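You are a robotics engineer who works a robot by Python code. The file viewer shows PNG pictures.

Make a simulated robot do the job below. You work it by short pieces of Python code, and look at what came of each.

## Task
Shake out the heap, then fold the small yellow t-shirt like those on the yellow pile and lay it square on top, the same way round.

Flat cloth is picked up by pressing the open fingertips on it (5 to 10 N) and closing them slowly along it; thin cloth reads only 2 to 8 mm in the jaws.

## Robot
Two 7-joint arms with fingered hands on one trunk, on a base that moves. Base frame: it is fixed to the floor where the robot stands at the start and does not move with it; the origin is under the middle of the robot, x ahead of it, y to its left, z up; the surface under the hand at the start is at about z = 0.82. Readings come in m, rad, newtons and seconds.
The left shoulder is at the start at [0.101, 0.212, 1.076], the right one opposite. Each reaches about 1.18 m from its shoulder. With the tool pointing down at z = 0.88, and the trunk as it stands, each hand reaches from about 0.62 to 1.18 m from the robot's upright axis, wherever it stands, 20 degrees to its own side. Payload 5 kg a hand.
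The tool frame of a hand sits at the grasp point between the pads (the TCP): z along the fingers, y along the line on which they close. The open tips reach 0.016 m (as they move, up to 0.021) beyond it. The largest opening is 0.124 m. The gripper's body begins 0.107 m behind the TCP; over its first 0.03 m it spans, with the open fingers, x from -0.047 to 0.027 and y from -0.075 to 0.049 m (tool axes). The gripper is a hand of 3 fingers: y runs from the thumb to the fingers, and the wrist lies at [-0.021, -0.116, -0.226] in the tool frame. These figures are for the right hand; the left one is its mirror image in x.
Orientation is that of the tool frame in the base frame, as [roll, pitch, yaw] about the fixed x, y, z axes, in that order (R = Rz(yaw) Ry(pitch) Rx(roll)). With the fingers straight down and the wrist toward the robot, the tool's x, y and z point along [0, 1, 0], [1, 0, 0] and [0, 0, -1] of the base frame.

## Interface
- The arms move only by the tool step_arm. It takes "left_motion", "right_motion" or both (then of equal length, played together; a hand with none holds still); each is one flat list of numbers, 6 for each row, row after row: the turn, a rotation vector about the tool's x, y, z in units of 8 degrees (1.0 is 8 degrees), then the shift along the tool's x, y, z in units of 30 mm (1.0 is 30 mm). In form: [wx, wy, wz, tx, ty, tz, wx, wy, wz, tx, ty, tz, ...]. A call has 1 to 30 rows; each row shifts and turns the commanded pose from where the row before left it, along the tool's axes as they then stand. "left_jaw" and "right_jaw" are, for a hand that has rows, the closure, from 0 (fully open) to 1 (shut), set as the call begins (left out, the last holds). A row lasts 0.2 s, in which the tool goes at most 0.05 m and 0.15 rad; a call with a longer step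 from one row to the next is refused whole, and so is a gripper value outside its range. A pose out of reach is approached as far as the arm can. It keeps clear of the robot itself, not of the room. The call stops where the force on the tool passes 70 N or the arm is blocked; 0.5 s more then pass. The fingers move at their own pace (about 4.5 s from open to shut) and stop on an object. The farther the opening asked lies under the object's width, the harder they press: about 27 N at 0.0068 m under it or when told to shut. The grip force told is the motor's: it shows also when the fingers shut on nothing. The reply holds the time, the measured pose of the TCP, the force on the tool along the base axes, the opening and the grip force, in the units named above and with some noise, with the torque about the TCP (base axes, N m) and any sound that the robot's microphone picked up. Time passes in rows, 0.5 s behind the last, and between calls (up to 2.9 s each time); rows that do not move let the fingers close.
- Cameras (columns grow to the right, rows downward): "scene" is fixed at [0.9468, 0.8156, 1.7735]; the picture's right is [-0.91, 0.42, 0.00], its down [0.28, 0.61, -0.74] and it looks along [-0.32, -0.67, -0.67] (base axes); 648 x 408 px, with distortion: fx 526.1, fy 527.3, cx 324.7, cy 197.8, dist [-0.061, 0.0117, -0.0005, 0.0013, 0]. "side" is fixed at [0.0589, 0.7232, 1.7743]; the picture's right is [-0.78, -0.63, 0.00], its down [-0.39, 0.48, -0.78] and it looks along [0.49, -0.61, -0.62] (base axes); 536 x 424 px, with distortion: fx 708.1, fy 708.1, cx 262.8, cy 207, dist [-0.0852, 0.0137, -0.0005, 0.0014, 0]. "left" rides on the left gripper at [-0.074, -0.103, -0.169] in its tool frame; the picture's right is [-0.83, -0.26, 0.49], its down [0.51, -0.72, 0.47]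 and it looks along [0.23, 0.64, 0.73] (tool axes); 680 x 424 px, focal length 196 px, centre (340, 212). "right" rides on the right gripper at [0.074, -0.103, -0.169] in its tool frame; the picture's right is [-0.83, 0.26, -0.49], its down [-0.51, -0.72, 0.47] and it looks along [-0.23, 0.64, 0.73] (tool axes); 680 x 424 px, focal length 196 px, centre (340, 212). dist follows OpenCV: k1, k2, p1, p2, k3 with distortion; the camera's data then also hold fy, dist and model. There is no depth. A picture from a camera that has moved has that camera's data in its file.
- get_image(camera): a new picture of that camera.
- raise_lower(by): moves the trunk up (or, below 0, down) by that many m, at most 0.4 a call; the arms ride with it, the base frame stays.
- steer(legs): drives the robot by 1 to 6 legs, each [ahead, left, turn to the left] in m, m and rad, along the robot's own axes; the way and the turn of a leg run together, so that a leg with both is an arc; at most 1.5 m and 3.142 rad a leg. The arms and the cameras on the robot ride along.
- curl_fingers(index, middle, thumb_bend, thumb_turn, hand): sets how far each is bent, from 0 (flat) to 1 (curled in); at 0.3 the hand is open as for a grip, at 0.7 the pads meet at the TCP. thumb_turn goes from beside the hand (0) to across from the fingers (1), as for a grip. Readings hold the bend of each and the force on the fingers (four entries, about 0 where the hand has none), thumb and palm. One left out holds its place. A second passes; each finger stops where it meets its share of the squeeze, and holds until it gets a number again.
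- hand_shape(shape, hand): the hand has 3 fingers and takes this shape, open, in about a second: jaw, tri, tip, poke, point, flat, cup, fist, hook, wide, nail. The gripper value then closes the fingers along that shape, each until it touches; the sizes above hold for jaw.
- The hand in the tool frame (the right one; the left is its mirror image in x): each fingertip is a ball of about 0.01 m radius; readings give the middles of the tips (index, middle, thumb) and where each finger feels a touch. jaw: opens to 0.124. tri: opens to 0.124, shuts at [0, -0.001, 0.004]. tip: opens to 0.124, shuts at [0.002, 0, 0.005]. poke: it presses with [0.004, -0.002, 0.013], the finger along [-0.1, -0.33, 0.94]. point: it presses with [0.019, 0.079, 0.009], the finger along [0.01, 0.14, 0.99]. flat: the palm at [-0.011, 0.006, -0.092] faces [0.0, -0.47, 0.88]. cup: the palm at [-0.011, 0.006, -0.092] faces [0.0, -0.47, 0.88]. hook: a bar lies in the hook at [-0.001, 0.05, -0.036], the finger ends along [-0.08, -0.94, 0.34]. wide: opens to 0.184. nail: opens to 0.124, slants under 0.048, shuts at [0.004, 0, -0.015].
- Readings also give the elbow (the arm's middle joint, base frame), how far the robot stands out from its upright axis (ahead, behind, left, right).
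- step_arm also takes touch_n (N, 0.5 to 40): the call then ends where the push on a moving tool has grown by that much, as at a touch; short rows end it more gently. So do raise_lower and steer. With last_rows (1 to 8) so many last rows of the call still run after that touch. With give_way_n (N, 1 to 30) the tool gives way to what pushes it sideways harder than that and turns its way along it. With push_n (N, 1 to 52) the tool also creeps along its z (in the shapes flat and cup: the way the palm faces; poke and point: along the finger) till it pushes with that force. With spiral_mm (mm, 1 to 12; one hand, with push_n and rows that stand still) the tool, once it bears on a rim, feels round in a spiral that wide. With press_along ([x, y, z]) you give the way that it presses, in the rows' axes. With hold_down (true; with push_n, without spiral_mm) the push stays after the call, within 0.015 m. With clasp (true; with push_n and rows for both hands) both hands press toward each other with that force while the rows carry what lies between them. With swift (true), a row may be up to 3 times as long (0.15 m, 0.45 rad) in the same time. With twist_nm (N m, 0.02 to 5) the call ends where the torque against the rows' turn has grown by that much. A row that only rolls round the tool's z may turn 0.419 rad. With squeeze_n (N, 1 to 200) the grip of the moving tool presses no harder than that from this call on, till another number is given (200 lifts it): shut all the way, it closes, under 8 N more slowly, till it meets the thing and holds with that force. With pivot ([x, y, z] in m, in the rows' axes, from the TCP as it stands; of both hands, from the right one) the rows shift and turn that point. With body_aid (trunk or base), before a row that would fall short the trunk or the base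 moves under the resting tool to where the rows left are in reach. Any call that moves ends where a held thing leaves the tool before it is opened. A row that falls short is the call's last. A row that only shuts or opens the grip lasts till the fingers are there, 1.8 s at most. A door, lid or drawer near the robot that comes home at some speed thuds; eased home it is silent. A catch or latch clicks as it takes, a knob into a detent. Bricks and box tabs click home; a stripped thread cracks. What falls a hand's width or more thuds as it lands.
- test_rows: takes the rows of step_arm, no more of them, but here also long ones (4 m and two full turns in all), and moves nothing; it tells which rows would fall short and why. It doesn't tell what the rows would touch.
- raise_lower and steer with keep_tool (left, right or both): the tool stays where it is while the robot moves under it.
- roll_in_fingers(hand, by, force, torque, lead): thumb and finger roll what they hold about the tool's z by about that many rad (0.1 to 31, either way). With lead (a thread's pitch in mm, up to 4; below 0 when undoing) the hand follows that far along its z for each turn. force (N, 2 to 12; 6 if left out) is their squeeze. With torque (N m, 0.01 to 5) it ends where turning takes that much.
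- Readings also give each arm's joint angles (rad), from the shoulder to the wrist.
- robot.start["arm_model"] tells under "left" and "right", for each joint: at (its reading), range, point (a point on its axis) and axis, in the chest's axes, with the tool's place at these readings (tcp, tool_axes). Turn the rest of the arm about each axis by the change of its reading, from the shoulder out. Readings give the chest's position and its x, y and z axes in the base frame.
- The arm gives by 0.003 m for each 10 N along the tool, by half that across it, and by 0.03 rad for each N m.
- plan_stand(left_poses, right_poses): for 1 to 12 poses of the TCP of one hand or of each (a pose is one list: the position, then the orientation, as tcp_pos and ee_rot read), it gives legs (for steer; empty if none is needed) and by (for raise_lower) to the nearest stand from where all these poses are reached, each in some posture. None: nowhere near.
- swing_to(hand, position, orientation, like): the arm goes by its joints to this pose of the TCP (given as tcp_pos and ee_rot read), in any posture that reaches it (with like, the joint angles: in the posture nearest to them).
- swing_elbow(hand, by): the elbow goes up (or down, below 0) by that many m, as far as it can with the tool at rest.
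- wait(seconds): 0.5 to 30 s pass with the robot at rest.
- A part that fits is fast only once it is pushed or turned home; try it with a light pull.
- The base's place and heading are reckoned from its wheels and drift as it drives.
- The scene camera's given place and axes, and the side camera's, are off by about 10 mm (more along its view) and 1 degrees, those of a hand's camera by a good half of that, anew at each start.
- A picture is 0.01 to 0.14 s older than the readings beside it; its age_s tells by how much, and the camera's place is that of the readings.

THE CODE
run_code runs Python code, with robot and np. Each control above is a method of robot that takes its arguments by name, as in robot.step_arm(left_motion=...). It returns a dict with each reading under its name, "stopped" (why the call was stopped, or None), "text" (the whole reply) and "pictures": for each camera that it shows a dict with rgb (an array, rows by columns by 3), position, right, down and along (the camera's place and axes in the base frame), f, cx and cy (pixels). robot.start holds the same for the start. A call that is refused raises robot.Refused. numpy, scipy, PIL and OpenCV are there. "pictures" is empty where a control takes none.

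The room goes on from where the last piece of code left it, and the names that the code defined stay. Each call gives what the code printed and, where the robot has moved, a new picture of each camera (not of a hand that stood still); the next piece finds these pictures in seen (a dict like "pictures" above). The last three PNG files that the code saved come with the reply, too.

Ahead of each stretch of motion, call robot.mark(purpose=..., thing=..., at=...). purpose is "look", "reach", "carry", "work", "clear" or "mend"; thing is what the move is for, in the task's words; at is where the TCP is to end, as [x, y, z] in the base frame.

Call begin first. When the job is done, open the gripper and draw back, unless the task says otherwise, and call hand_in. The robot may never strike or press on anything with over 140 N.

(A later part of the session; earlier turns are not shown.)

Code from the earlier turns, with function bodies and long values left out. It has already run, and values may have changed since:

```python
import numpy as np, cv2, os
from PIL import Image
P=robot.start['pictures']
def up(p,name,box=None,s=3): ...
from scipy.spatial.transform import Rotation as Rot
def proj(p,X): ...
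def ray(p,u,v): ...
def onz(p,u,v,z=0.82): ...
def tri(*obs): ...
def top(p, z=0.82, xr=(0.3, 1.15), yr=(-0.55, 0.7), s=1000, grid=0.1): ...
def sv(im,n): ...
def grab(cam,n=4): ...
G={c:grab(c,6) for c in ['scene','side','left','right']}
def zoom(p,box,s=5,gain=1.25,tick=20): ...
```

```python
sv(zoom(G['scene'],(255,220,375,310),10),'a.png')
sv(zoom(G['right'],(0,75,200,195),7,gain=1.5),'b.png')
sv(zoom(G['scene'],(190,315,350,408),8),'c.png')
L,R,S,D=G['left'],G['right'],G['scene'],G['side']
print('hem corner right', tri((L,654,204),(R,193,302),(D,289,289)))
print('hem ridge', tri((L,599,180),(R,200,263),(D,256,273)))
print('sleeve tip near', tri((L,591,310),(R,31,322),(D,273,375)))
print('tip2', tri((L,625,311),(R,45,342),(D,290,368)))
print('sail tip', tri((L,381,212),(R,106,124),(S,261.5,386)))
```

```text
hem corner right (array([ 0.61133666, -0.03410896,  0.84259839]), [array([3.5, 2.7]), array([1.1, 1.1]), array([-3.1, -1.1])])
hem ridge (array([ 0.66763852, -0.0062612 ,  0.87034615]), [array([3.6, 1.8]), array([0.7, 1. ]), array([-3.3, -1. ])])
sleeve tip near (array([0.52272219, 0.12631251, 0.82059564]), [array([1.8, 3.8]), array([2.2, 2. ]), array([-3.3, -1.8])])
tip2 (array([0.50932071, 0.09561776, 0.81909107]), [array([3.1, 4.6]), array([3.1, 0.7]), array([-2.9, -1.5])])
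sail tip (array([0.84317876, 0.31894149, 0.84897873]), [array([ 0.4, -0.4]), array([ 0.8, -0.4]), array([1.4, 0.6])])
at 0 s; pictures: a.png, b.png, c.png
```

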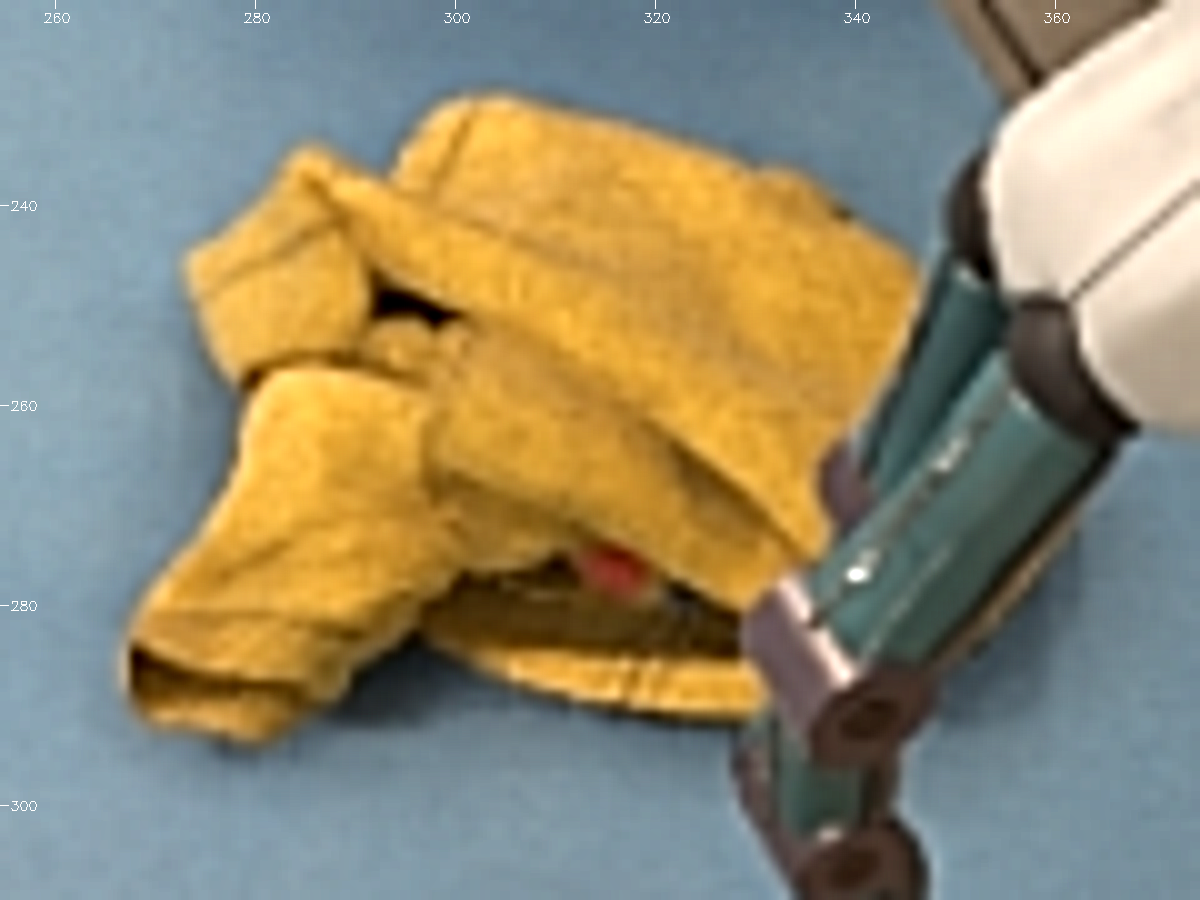

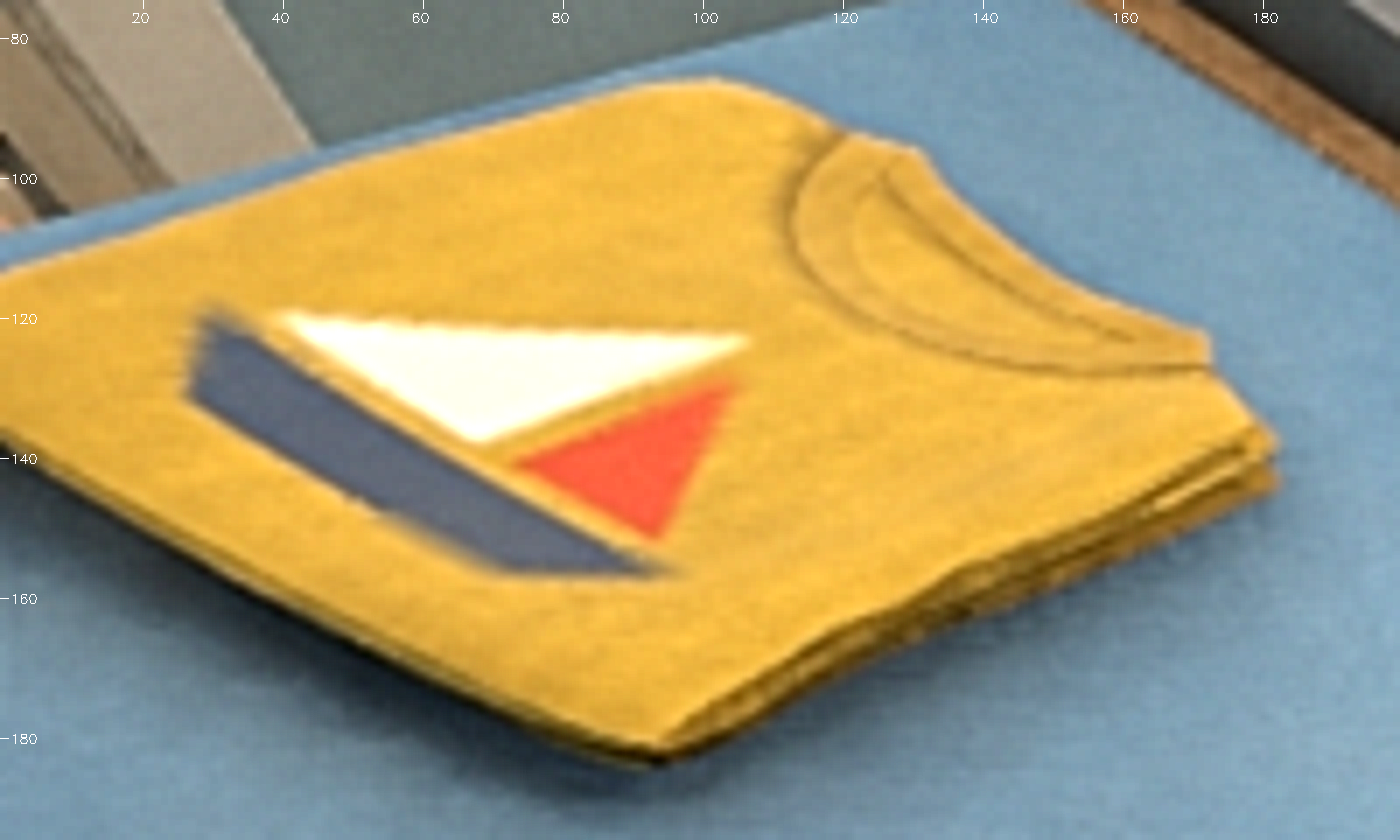

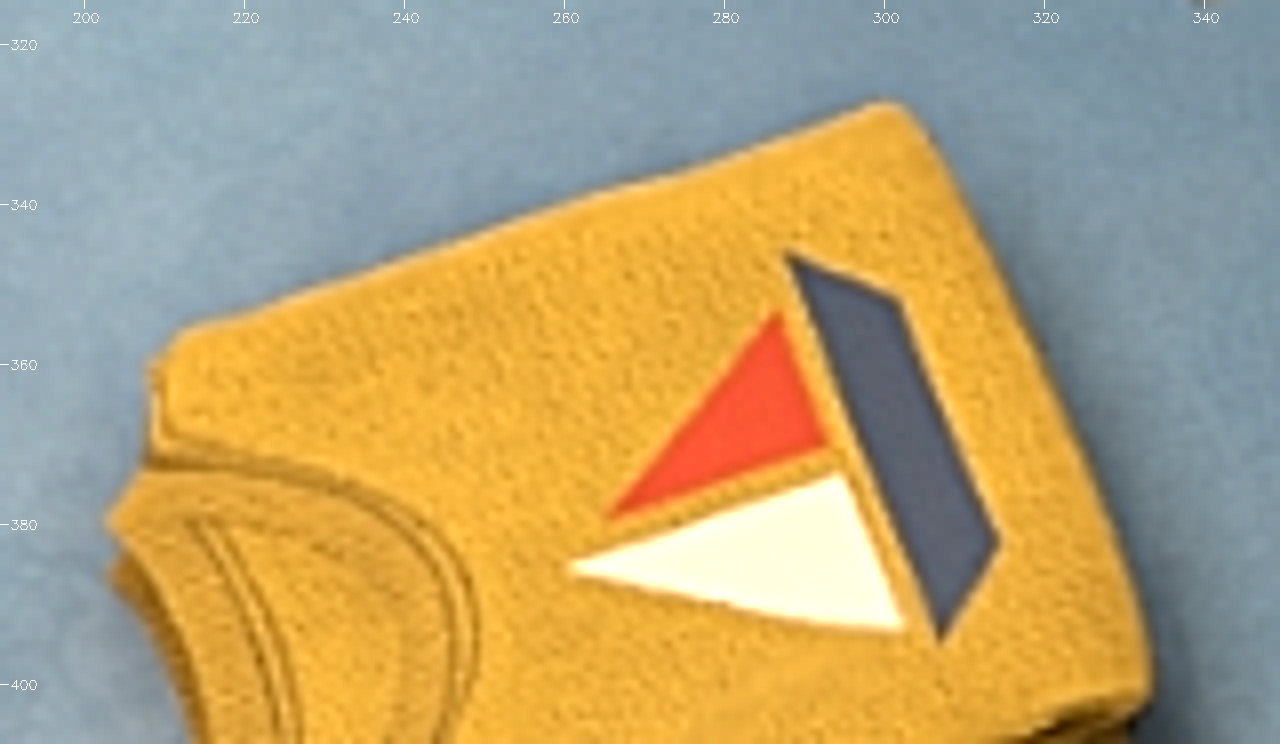

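```python
from scipy.spatial.transform import Slerp
from scipy.interpolate import PchipInterpolator, CubicSpline
ST={'r':robot.start}
R0=np.array([[0,1,0],[1,0,0],[0,0,-1.]]).T
def ori(yaw=0,pitch=0,roll=0):
    # yaw about base z (deg); pitch>0 tips the fingers forward (away from wrist); roll about the forward axis
    return Rot.from_euler('z',yaw,degrees=True)*Rot.from_euler('x',roll,degrees=True)*Rot.from_euler('y',-pitch,degrees=True)*Rot.from_matrix(R0)
def cur(h):
    r=ST['r']; return np.array(r[h+'_tcp_pos'],float),Rot.from_euler('xyz',r[h+'_ee_rot'])
def to_rows(p0,r0,ps,rs):
    out=[]
    for p,r in zip(ps,rs):
        w=(r0.inv()*r).as_rotvec()/np.radians(8); t=r0.inv().apply(p-p0)/0.03
        out+=list(w)+list(t); p0,r0=p,r
    return [float(x) for x in out]
def dense(p0,r0,wps,N=400):
    ps=[p0]+[np.array(w[0],float) for w in wps]; rs=[r0]
    for w in wps: rs.append(w[1] if w[1] is not None else rs[-1])
    d=[max(np.linalg.norm(ps[i+1]-ps[i]),(rs[i].inv()*rs[i+1]).magnitude()/3,1e-5) for i in range(len(ps)-1)]
    s=np.concatenate([[0],np.cumsum(d)]); s/=s[-1]
    f=PchipInterpolator(s,np.array(ps)); sl=Slerp(s,Rot.concatenate(rs))
    return f,sl
def ease(n):
    t=np.arange(1,n+1)/n
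    return np.clip(0.5*t+0.5*(0.5-0.5*np.cos(np.pi*t)),0,1)
def sample(h,wps,n):
    p0,r0=cur(h); f,sl=dense(p0,r0,wps); u=ease(n); return to_rows(p0,r0,f(u),sl(u))
def okrows(rows,v,w):
    a=np.array(rows).reshape(-1,6)
    return np.linalg.norm(a[:,3:],axis=1).max()*0.03<=v and np.linalg.norm(a[:,:3],axis=1).max()*np.radians(8)<=w
def plan(left=None,right=None,v=0.045,w=0.14,n=None):
    H={k:x for k,x in (('left',left),('right',right)) if x is not None}
    for m in ([n] if n else range(1,90)):
        rows={k:sample(k,x,m) for k,x in H.items()}
        if n or all(okrows(r,v,w) for r in rows.values()): break
    return {k+'_motion':r for k,r in rows.items()}
def rep(r,hs=('left','right')):
    print('t',r['time_s'],'stopped',r['stopped'])
    for h in hs:
        print(h,np.round(r[h+'_tcp_pos'],4),np.round(r[h+'_ee_rot'],3),'F',r[h+'_force'],'w',r[h+'_gripper_width'],'g',r[h+'_gripper_force'],'elb',r[h+'_elbow'])
def step(**kw):
    r=robot.step_arm(**kw); ST['r']=r; return r
def go(left=None,right=None,v=0.045,w=0.14,n=None,hold=0,**kw):
    m=plan(left,right,v,w,n)
    m={k:x+[0.]*6*hold for k,x in m.items()}
    N=len(next(iter(m.values())))//6
    for i in range(0,N,30):
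        r=step(**{k:x[6*i:6*(i+30)] for k,x in m.items()},**kw)
        if r['stopped']: break
    return r
def test(left=None,right=None,n=12):
    t=robot.test_rows(**plan(left,right,n=n)); return t['text']
for x in (0.52,0.56,0.60):
    print(x,test(right=[((x,-0.22,0.835),ori())]))
    print(x,test(left=[((x,0.03,0.835),ori())]))
print(test(left=[((1.02,0.03,0.835),ori())]))
print(test(right=[((1.02,0.03,0.835),ori(60))]))
print(test(right=[((0.73,0.08,0.85),ori(60))]))
```

```text
0.52 right hand would fall short: row 9, 10, 11, 12 (row 9: joint 4 at its end (1 is at the shoulder); short by 0.03 m and 0.0 rad; the last pose is in reach with the trunk moved by 0.15 m; with body_aid the robot looks for a place from which the rows are in reach)
right fingertips at the last pose, as now bent (base frame): [[0.591, -0.211, 0.831], [0.592, -0.236, 0.83], [0.448, -0.22, 0.833]]
0.52 left hand would fall short: row 9, 10, 11 (row 9: joint 4 at its end (1 is at the shoulder); short by 0.043 m and 0.0 rad; the last pose is in reach with the trunk moved by 0.05 m; with body_aid the robot looks for a place from which the rows are in reach)
left fingertips at the last pose, as now bent (base frame): [[0.591, 0.021, 0.831], [0.592, 0.046, 0.83], [0.448, 0.03, 0.833]]
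0.56 right hand would fall short: row 11, 12 (row 11: joint 4 at its end (1 is at the shoulder); short by 0.012 m and 0.0 rad; the last pose is in reach with the trunk moved by 0.05 m; with body_aid the robot looks for a place from which the rows are in reach)
right fingertips at the last pose, as now bent (base frame): [[0.631, -0.211, 0.831], [0.632, -0.236, 0.83], [0.488, -0.22, 0.833]]
0.56 every row is in reach
left fingertips at the last pose, as now bent (base frame): [[0.631, 0.021, 0.831], [0.632, 0.046, 0.83], [0.488, 0.03, 0.833]]
0.6 every row is in reach
right fingertips at the last pose, as now bent (base frame): [[0.671, -0.211, 0.831], [0.672, -0.236, 0.83], [0.528, -0.22, 0.833]]
0.6 every row is in reach
left fingertips at the last pose, as now bent (base frame): [[0.671, 0.021, 0.831], [0.672, 0.046, 0.83], [0.528, 0.03, 0.833]]
every row is in reach
left fingertips at the last pose, as now bent (base frame): [[1.091, 0.021, 0.831], [1.092, 0.046, 0.83], [0.948, 0.03, 0.833]]
right hand would fall short: row 9, 10, 11, 12 (row 9: joint 7 at its end (1 is at the shoulder); short by 0.046 m and 0.105 rad; another posture of the arm reaches the last pose; with body_aid the robot looks for a place from which the rows are in reach)
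right fingertips at the last pose, as now bent (base frame): [[1.047, 0.096, 0.831], [1.07, 0.084, 0.83], [0.984, -0.032, 0.833]]
every row is in reach
right fingertips at the last pose, as now bent (base frame): [[0.757, 0.146, 0.846], [0.78, 0.134, 0.845], [0.694, 0.018, 0.848]]
at 0 s; pictures: scene, side
```

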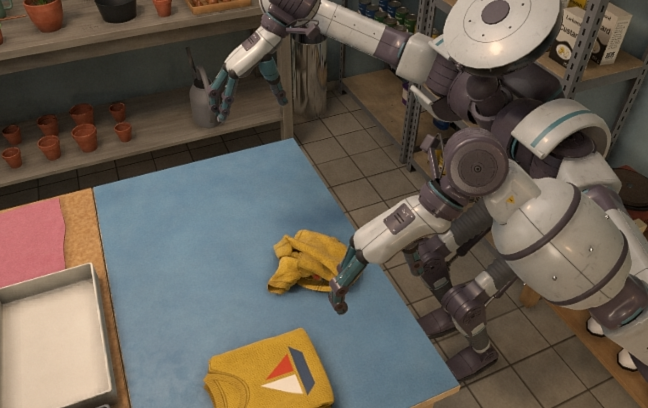

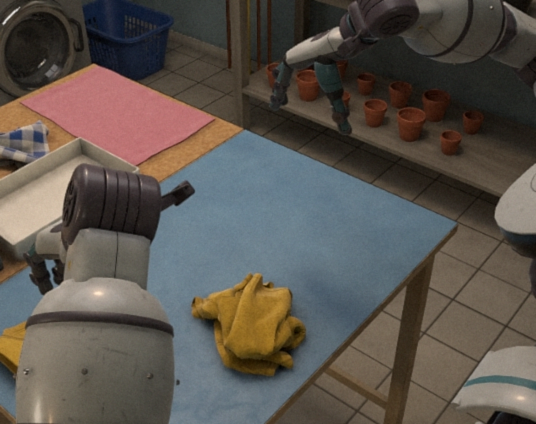

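```python
robot.mark(purpose="reach",thing="small yellow t-shirt (heap)",at=[0.69,-0.03,0.96])
r=go(right=[((0.69,-0.03,0.96),ori(0))],right_jaw=0.45)
rep(r); print(r['right_fingertips'], r['right_joint angles'])
R2=grab('right',5)
sv(top(R2,0.845,(0.48,0.80),(-0.12,0.22),3200,0.05),'a.png')
```

```text
t 1.9 stopped None
left [0.647  0.365  1.1081] [-3.138  0.007  1.573] F [0.2, -0.1, 0.0] w 0.1239 g 0.0 elb [0.283, 0.6562, 1.0849]
right [ 0.6902 -0.0303  0.96  ] [-3.14   0.005  1.569] F [-0.4, -0.2, 0.5] w 0.066 g 0.0 elb [0.4959, -0.4811, 1.12]
[[0.0086, 0.0425, 0.0055], [-0.0154, 0.0437, 0.0047], [0.0, -0.044, 0.0028]] [2.307, 0.67, -1.422, 2.124, -2.037, 1.625, -1.733]
at 2 s; pictures: scene, right, side, a.png
```

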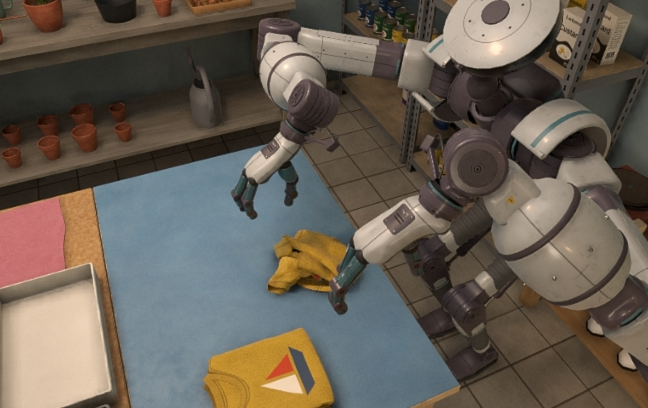

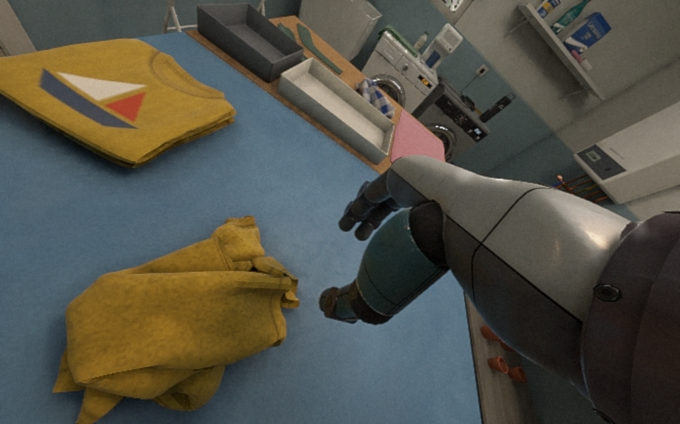

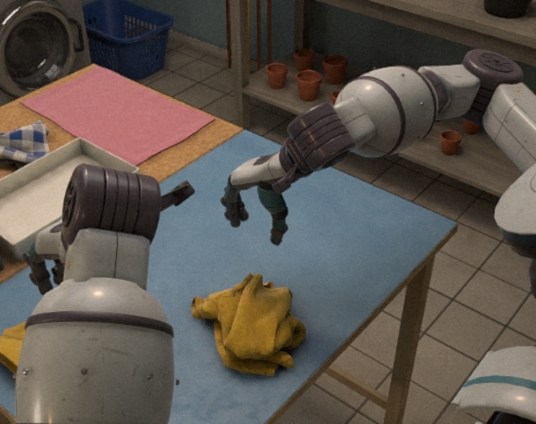

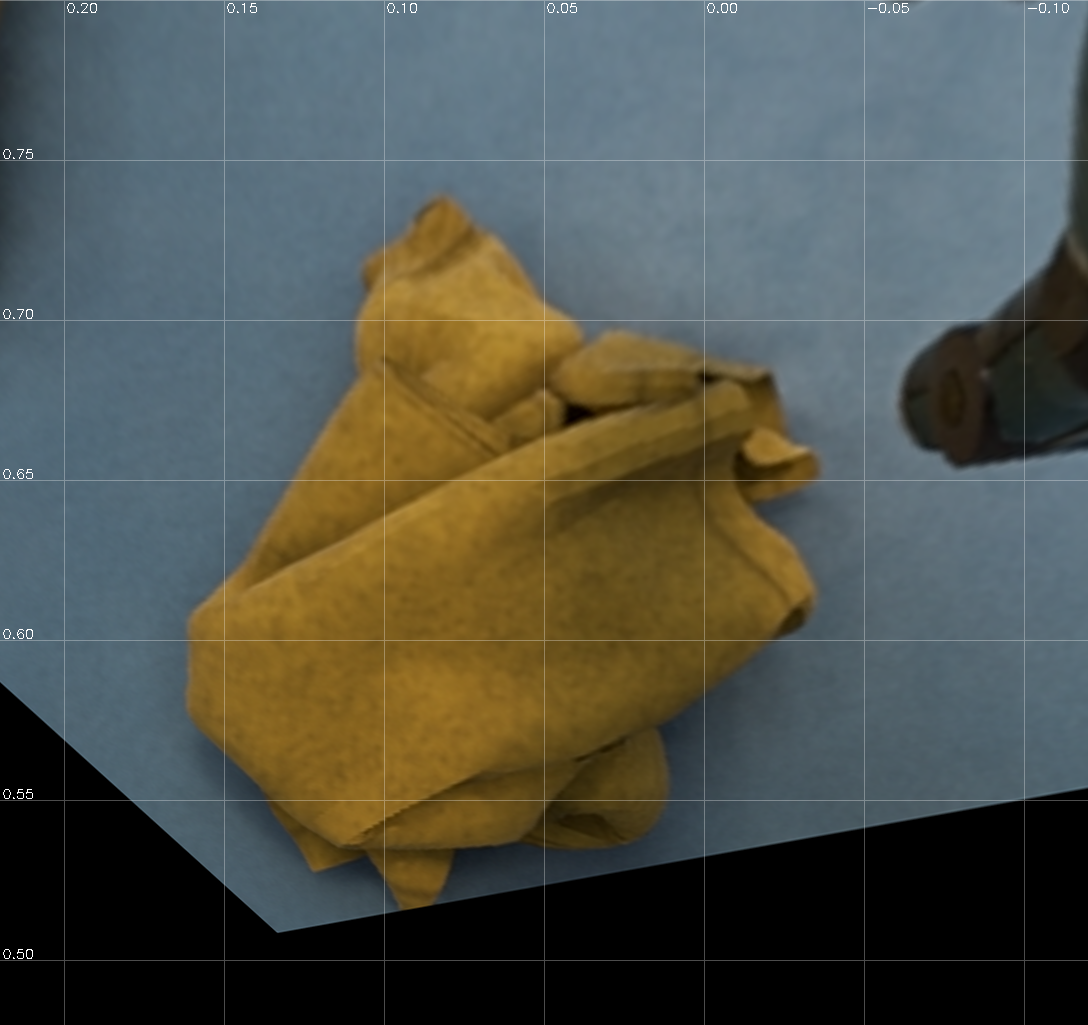

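```python
sv(zoom(R2,(190,205,315,360),8,gain=1.6),'a.png')
L2=grab('left',5); S2=grab('scene',5); D2=grab('side',5)
sv(zoom(L2,(488,170,625,270),10,gain=1.3),'b.png')
sv(zoom(R2,(0,30,250,180),6,gain=1.5),'c.png')
```

```text
at 2 s; pictures: a.png, b.png, c.png
```

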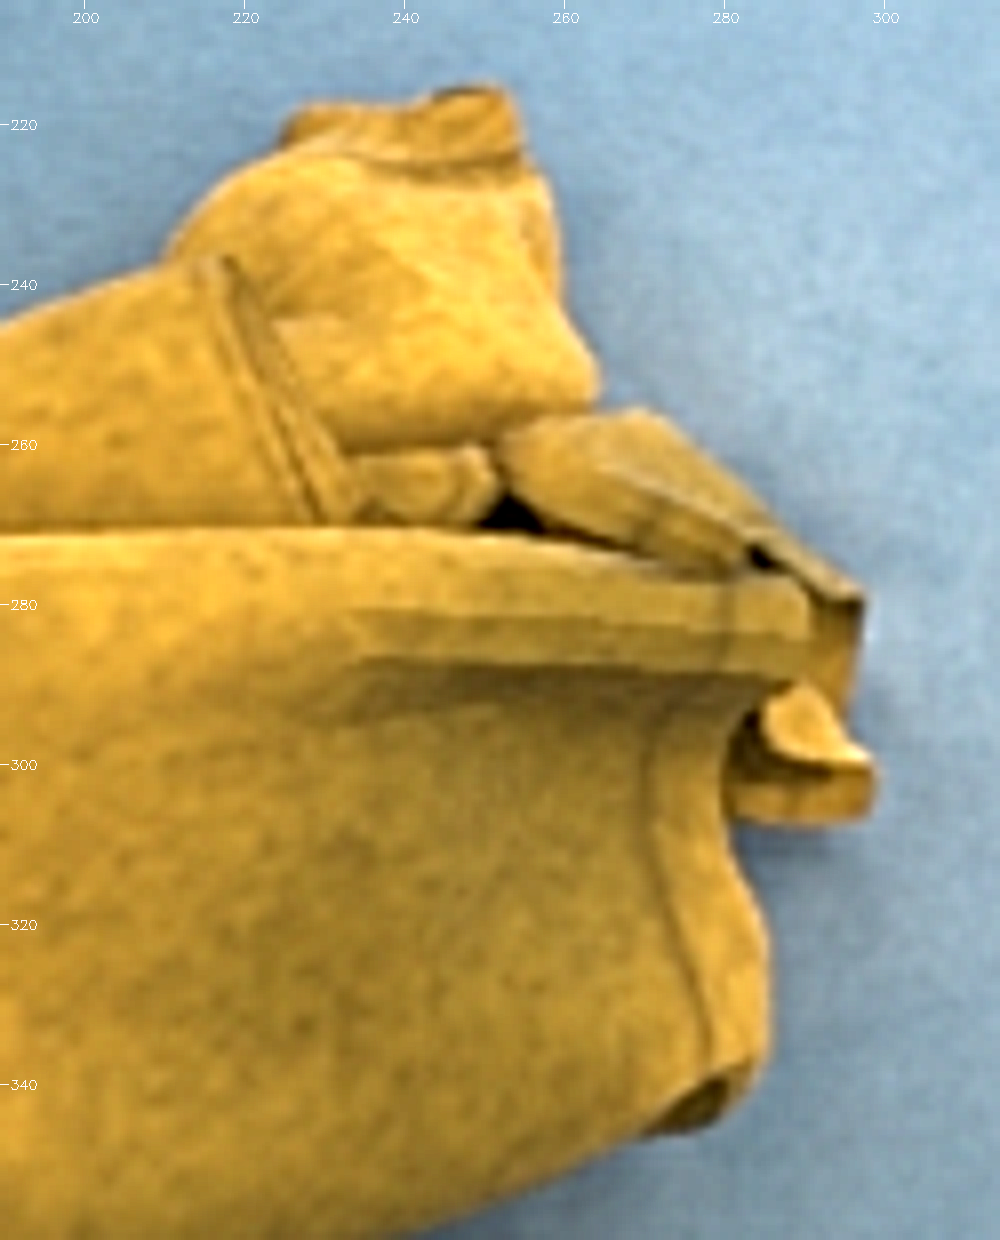

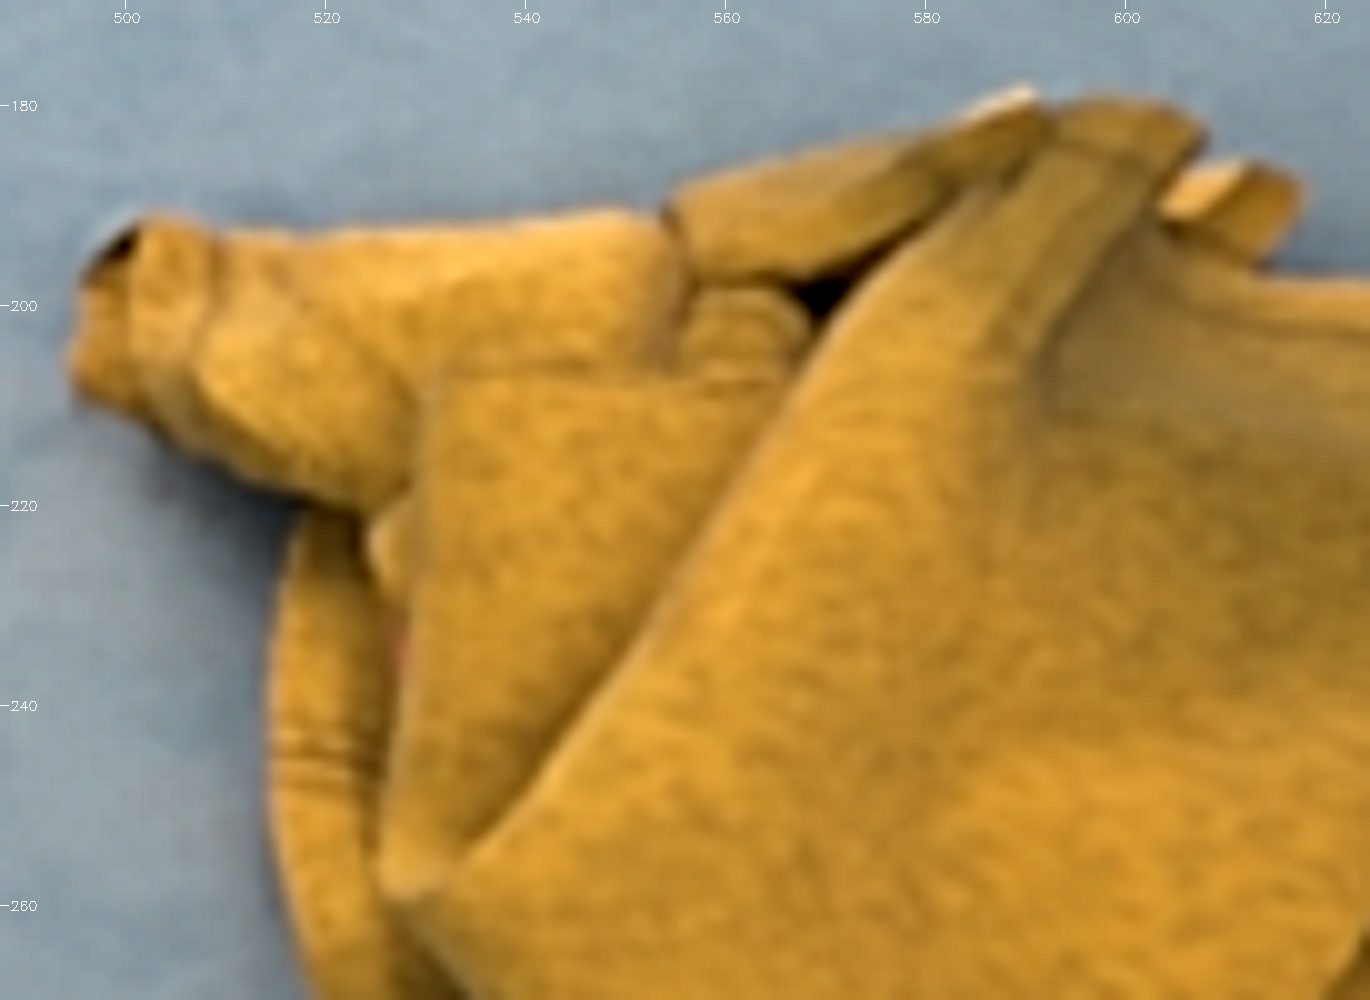

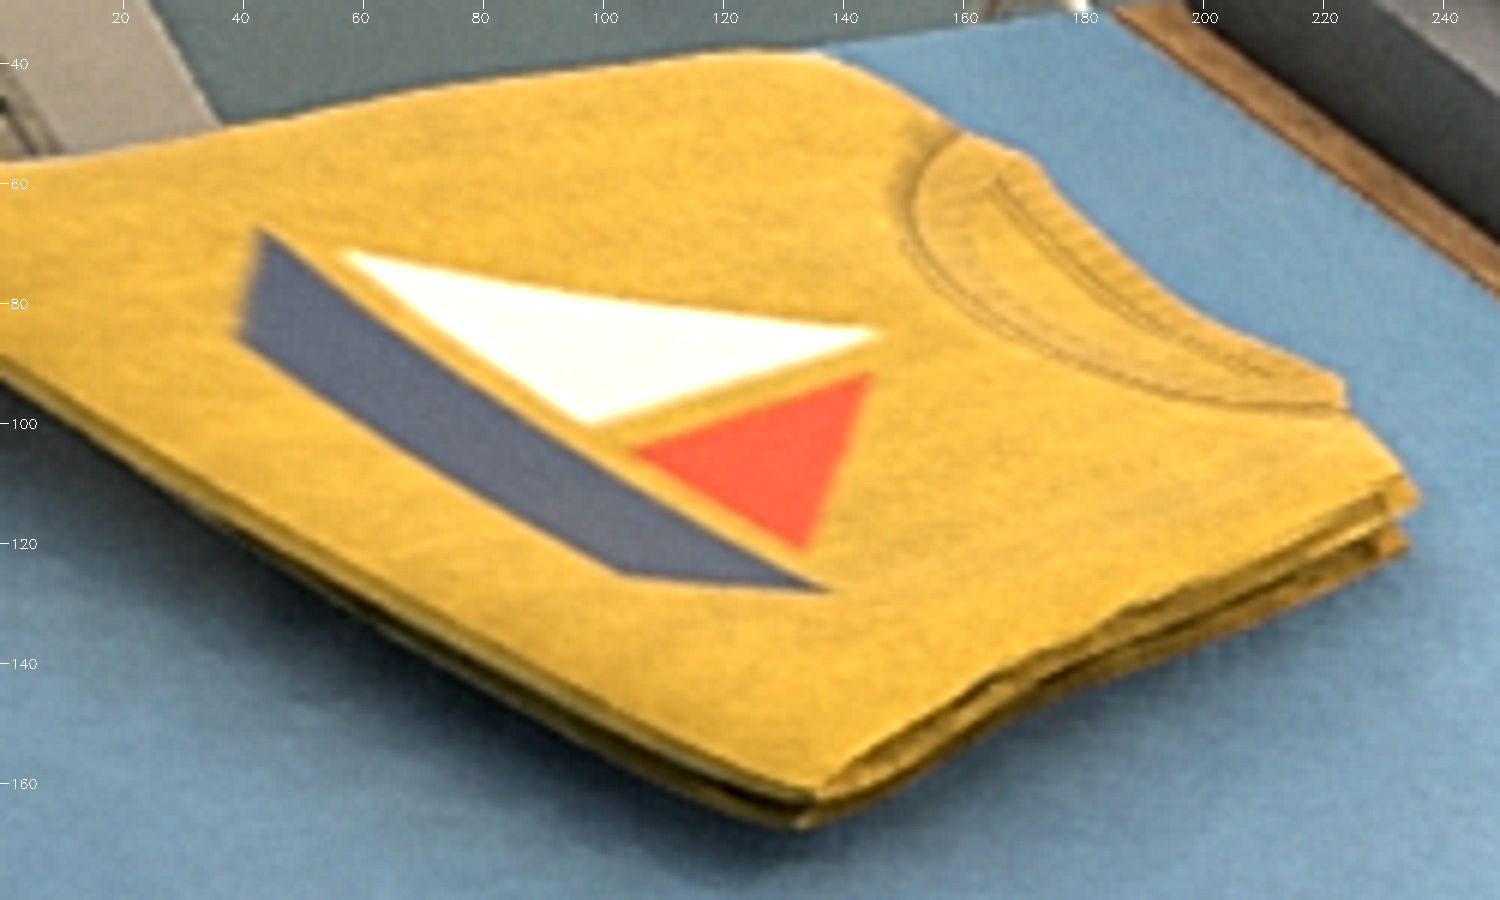

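```python
print('cuff tipA', tri((L2,501,192),(R,184,217),(R2,251,215)))
print('cuff tipB', tri((L2,494,207),(R,164,219),(R2,226,218)))
print('seam end', tri((L2,530,207),(R,143,233),(R2,216,236)))
print('bulge', tri((L2,552,192),(R,187,244),(R2,264,254)))
print('hem ridge', tri((L2,604,181),(R,200,266),(R2,290,283)))
print('hem corner', tri((L2,654,206),(R,193,302),(R2,284,338)))
print('pile near-right corner', tri((L2,439.5,231),(R,93,180),(R2,134,161)))
print('sail', tri((L2,381,212),(R,106,123),(R2,146,85)))
for yw in (45,60,75):
    print(test(right=[((0.715,0.07,0.90),ori(yw)),((0.715,0.085,0.835),ori(yw)),((0.80,0.0,0.95),ori(yw)),((0.78,-0.15,1.08),ori(0))],n=16))
```

```text
cuff tipA (array([0.7456436 , 0.08567043, 0.83334368]), [array([0.5, 0.5]), array([ 0.3, -0.2]), array([-0. , -0.5])])
cuff tipB (array([0.72701364, 0.1129802 , 0.82418804]), [array([0.6, 0.7]), array([ 0.4, -0.2]), array([ 0.2, -0.8])])
seam end (array([0.67547726, 0.09601497, 0.88037577]), [array([1.3, 1. ]), array([ 1.2, -1.3]), array([-0.5,  0. ])])
bulge (array([0.69342382, 0.0391221 , 0.85236204]), [array([0.5, 0.3]), array([0.1, 0.3]), array([-0., -1.])])
hem ridge (array([ 0.66598522, -0.00735548,  0.87149484]), [array([1. , 0.6]), array([ 0.6, -1.1]), array([-0.2,  0.5])])
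hem corner (array([ 0.61296394, -0.03239723,  0.84394925]), [array([ 1.5, -0.1]), array([ 0.8, -0.3]), array([-1.3, -0.4])])
pile near-right corner (array([0.72483615, 0.23244336, 0.85132248]), [array([-0.2, -0.1]), array([-0.4,  0.2]), array([ 0.4, -0. ])])
sail (array([0.84325706, 0.31992015, 0.85047595]), [array([-0.2, -0.6]), array([ 0.1, -0.3]), array([-1. ,  0.9])])
every row is in reach
right fingertips at the last pose, as now bent (base frame): [[0.822, -0.142, 1.075], [0.824, -0.165, 1.074], [0.735, -0.15, 1.076]]
right hand would fall short: row 9, 10 (row 9: joint 7 at its end (1 is at the shoulder); short by 0.039 m and 0.0 rad; another posture of the arm reaches the last pose; with body_aid the robot looks for a place from which the rows are in reach)
right fingertips at the last pose, as now bent (base frame): [[0.823, -0.142, 1.074], [0.824, -0.165, 1.074], [0.736, -0.15, 1.076]]
right hand would fall short: row 7, 8, 9, 10, 11 (row 7: joint 7 at its end (1 is at the shoulder); short by 0.048 m and 0.175 rad; another posture of the arm reaches the last pose; with body_aid the robot looks for a place from which the rows are in reach)
right fingertips at the last pose, as now bent (base frame): [[0.823, -0.142, 1.075], [0.824, -0.165, 1.074], [0.736, -0.15, 1.076]]
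at 2 s; pictures: scene, side
```

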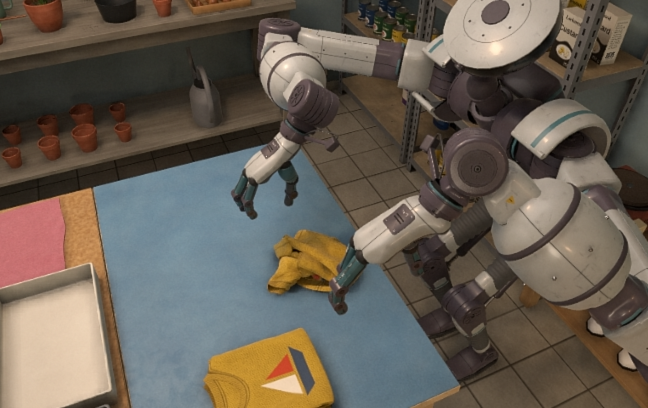

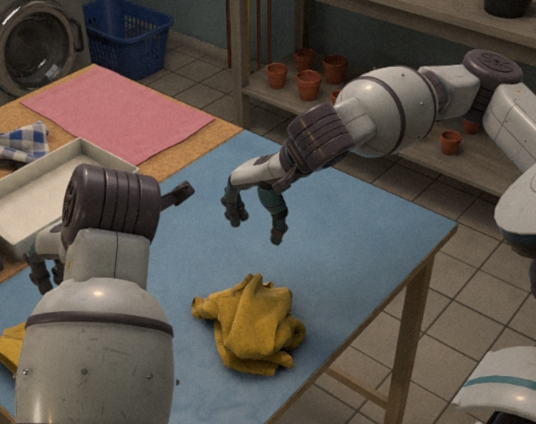

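```python
robot.mark(purpose="reach",thing="small yellow t-shirt (sleeve)",at=[0.738,0.096,0.836])
o=ori(38)
r=go(right=[((0.735,0.075,0.915),ori(30)),((0.740,0.097,0.858),o)])
rep(r,['right'])
r=go(right=[((0.738,0.096,0.828),o)],n=6,touch_n=4)
rep(r,['right']); print(r['text'])
```

```text
t 3.8 stopped None
right [0.7389 0.0975 0.8583] [ 3.136 -0.004  2.24 ] F [-0.4, 0.1, 0.3] w 0.0661 g 0.0 elb [0.5341, -0.4151, 1.0519]
t 5.6 stopped stopped in row 5 (right hand): the force on the tool changed by as much as was asked; the commanded pose now lies on the row's line, as far along as the tool got
right [0.7392 0.0965 0.8415] [-3.136  0.     2.229] F [0.3, -0.1, 3.2] w 0.0688 g 0.0 elb [0.535, -0.4142, 1.0429]
time_s: 5.6
left_tcp_pos: [0.6466, 0.3649, 1.1082]
left_ee_rot: [-3.138, 0.007, 1.573]
left_force: [0.1, -0.1, 0.1]
left_torque: [0.02, 0.02, 0.0]
left_gripper_width: 0.1239
left_gripper_force: 0.2
left_shape: jaw
left_bend: [0.3, 0.3, 0.3, 0.97]
left_finger forces: [0.0, 0.0, 0.0, 0.0, 0.0, 0.0]
left_fingertips: [[-0.0089, 0.0709, 0.0048], [0.0152, 0.0719, 0.0047], [-0.0003, -0.0725, 0.0019]]
left_joint angles: [2.122, 1.243, -0.843, 2.073, 1.396, -1.693, 0.742]
left_elbow: [0.2821, 0.6561, 1.0859]
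right_tcp_pos: [0.7392, 0.0965, 0.8415]
right_ee_rot: [-3.136, 0.0, 2.229]
right_force: [0.3, -0.1, 3.2]
right_torque: [-0.05, 0.06, 0.0]
right_gripper_width: 0.0688
right_gripper_force: 0.0
right_shape: jaw
right_bend: [0.48, 0.48, 0.47, 1.0]
right_finger forces: [0.0, 0.1, 0.0, 0.0, 0.0, 0.0]
right_fingertips: [[0.0086, 0.0425, 0.0055], [-0.0154, 0.0437, 0.0047], [-0.0002, -0.0457, 0.0042]]
right_joint angles: [2.124, 0.51, -1.491, 1.874, -2.066, 1.152, -2.358]
right_elbow: [0.535, -0.4142, 1.0429]
right joints allow a turn about the tool's z of: [5.934, -0.349]
trunk travel left (down, up): [-0.266, 0.297]
robot x, y, heading: [0.0001, 0.0013, -0.004]
stands out: [0.83, 0.3, 0.75, 0.49]
chest position: [0.0845, 0.0001, 1.0898]
chest axes: [[0.8032, 0.0, -0.5957], [0.0, 1.0, 0.0], [0.5957, 0.0, 0.8032]]
stopped in row 5 (right hand): the force on the tool changed by as much as was asked; the commanded pose now lies on the row's line, as far along as the tool got
at 6 s; pictures: scene, right, side
```

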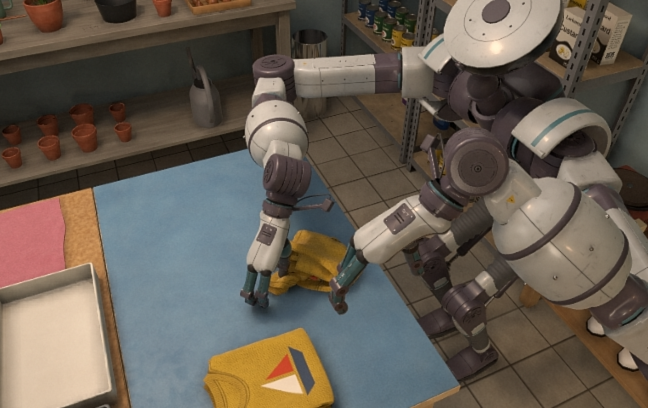

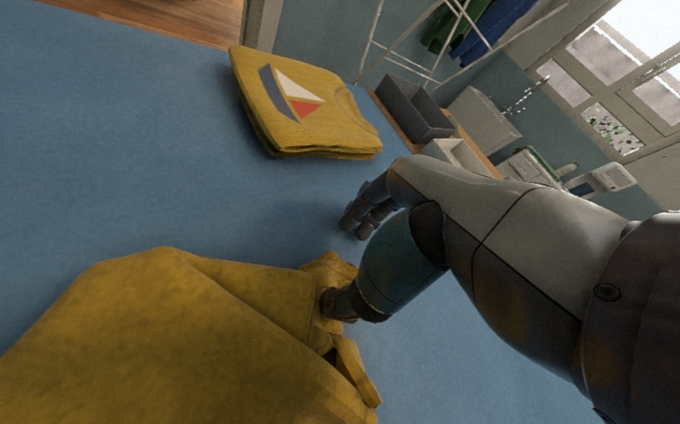

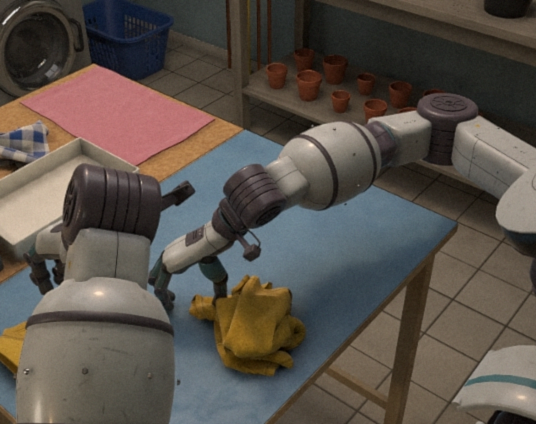

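```python
robot.mark(purpose="reach",thing="small yellow t-shirt (sleeve)",at=[0.739,0.096,0.837])
r=step(right_motion=[0.]*6*3,push_n=6)
rep(r,['right'])
r=step(right_motion=[0.]*6*13,push_n=6,right_jaw=1.0)
rep(r,['right']); print(r['right_fingertips'],r['right_finger forces'])
```

```text
t 6.7 stopped None
right [0.739  0.0965 0.8406] [-3.136  0.     2.229] F [0.5, 0.0, 4.5] w 0.0677 g 0.0 elb [0.534, -0.414, 1.0431]
t 12.2 stopped None
right [0.7387 0.0962 0.8412] [-3.138  0.     2.229] F [-0.2, -0.6, 4.5] w 0.0 g 26.3 elb [0.534, -0.414, 1.0431]
[[0.0102, 0.0028, 0.0048], [-0.0153, 0.0021, 0.0047], [0.0012, -0.0181, 0.0039]] [0.0, 0.1, 0.0, 0.0, 0.0, 0.0]
at 12 s; pictures: scene, right, side
```

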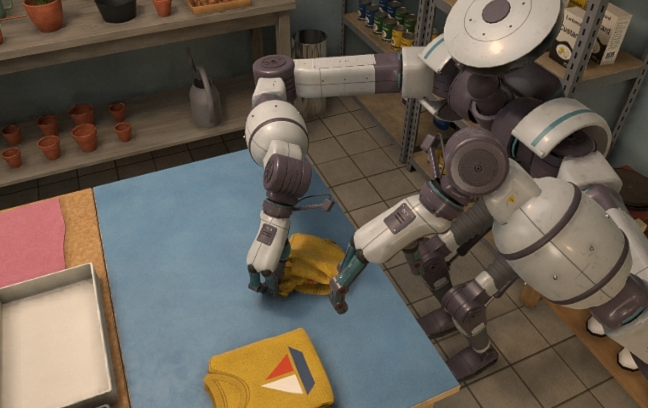

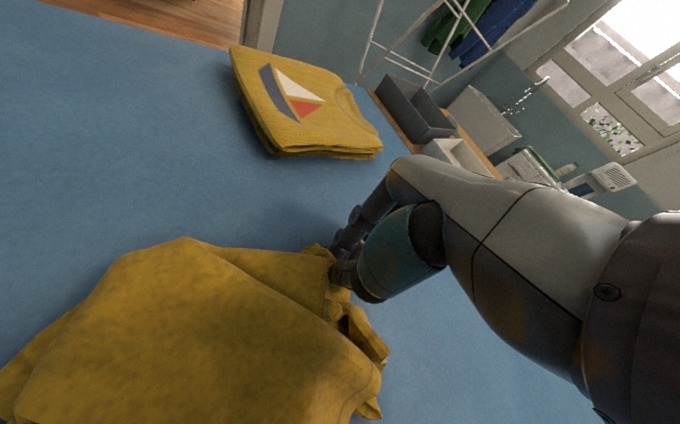

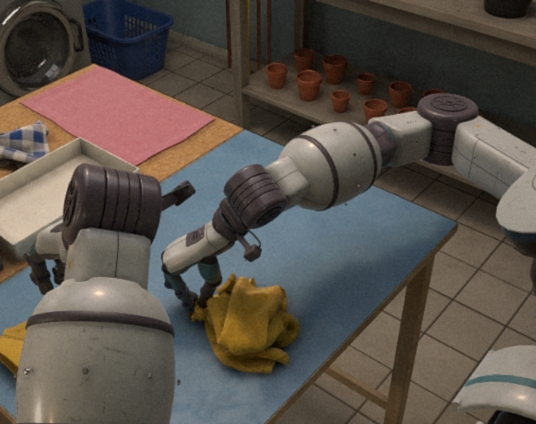

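```python
robot.mark(purpose="work",thing="small yellow t-shirt (lift out of the heap)",at=[0.77,0.06,0.97])
r=go(right=[((0.75,0.095,0.89),ori(36)),((0.77,0.06,0.97),ori(25))],v=0.03)
rep(r,['right']); print(r['right_fingertips'],r['right_finger forces'])
```

```text
t 13.8 stopped None
right [0.7697 0.0603 0.9679] [ 3.140e+00 -2.000e-03  2.011e+00] F [-0.2, -0.2, -0.5] w 0.0 g 27.4 elb [0.5321, -0.4201, 1.1091]
[[0.0102, 0.0028, 0.0048], [-0.0153, 0.0021, 0.0047], [0.0001, -0.0187, 0.0038]] [0.1, 0.0, 0.1, 0.0, 0.0, 0.0]
at 14 s; pictures: scene, right, side
```

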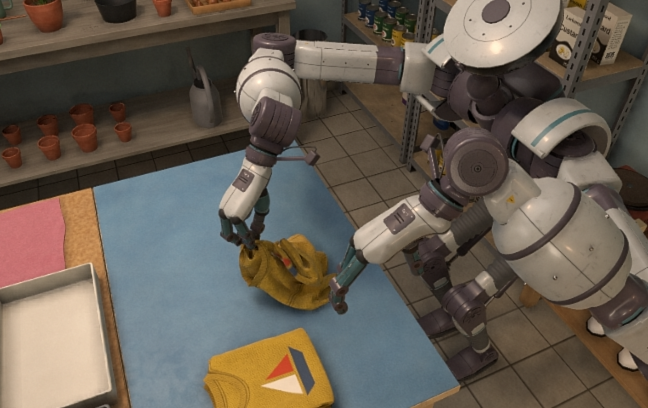

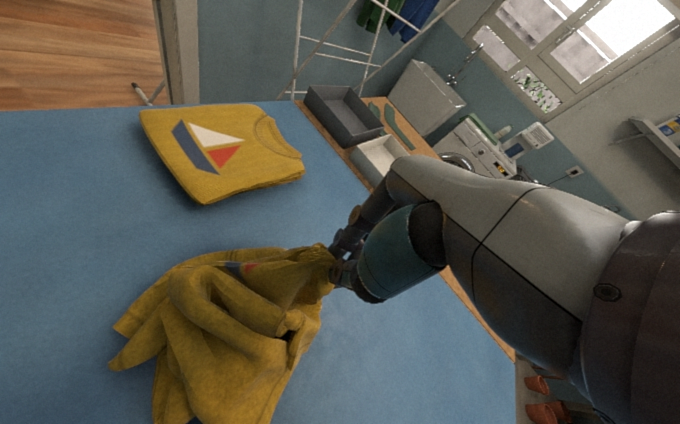

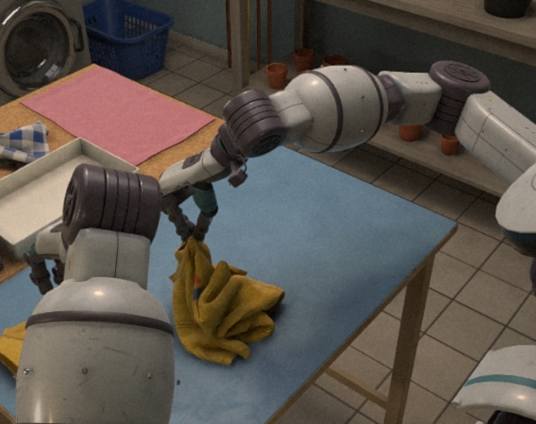

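```python
robot.mark(purpose="work",thing="small yellow t-shirt (lift out of the heap)",at=[0.78,-0.13,1.10])
r=go(right=[((0.785,-0.02,1.04),ori(15)),((0.78,-0.13,1.10),ori(0))],v=0.04)
rep(r,['right'])
def look(cs=('scene','side','left','right'),n=4):
    return {c:grab(c,n) for c in cs}
V=look()
sv(zoom(V['side'],(150,110,370,380),4),'a.png')
sv(zoom(V['left'],(440,40,680,320),4),'b.png')
sv(zoom(V['scene'],(190,120,380,320),5),'c.png')
```

```text
t 16.2 stopped None
right [ 0.7801 -0.1295  1.0996] [3.138 0.    1.574] F [0.1, 0.1, -0.1] w 0.0 g 27.4 elb [0.461, -0.514, 1.1699]
at 18 s; pictures: scene, right, side, a.png, b.png, c.png
```

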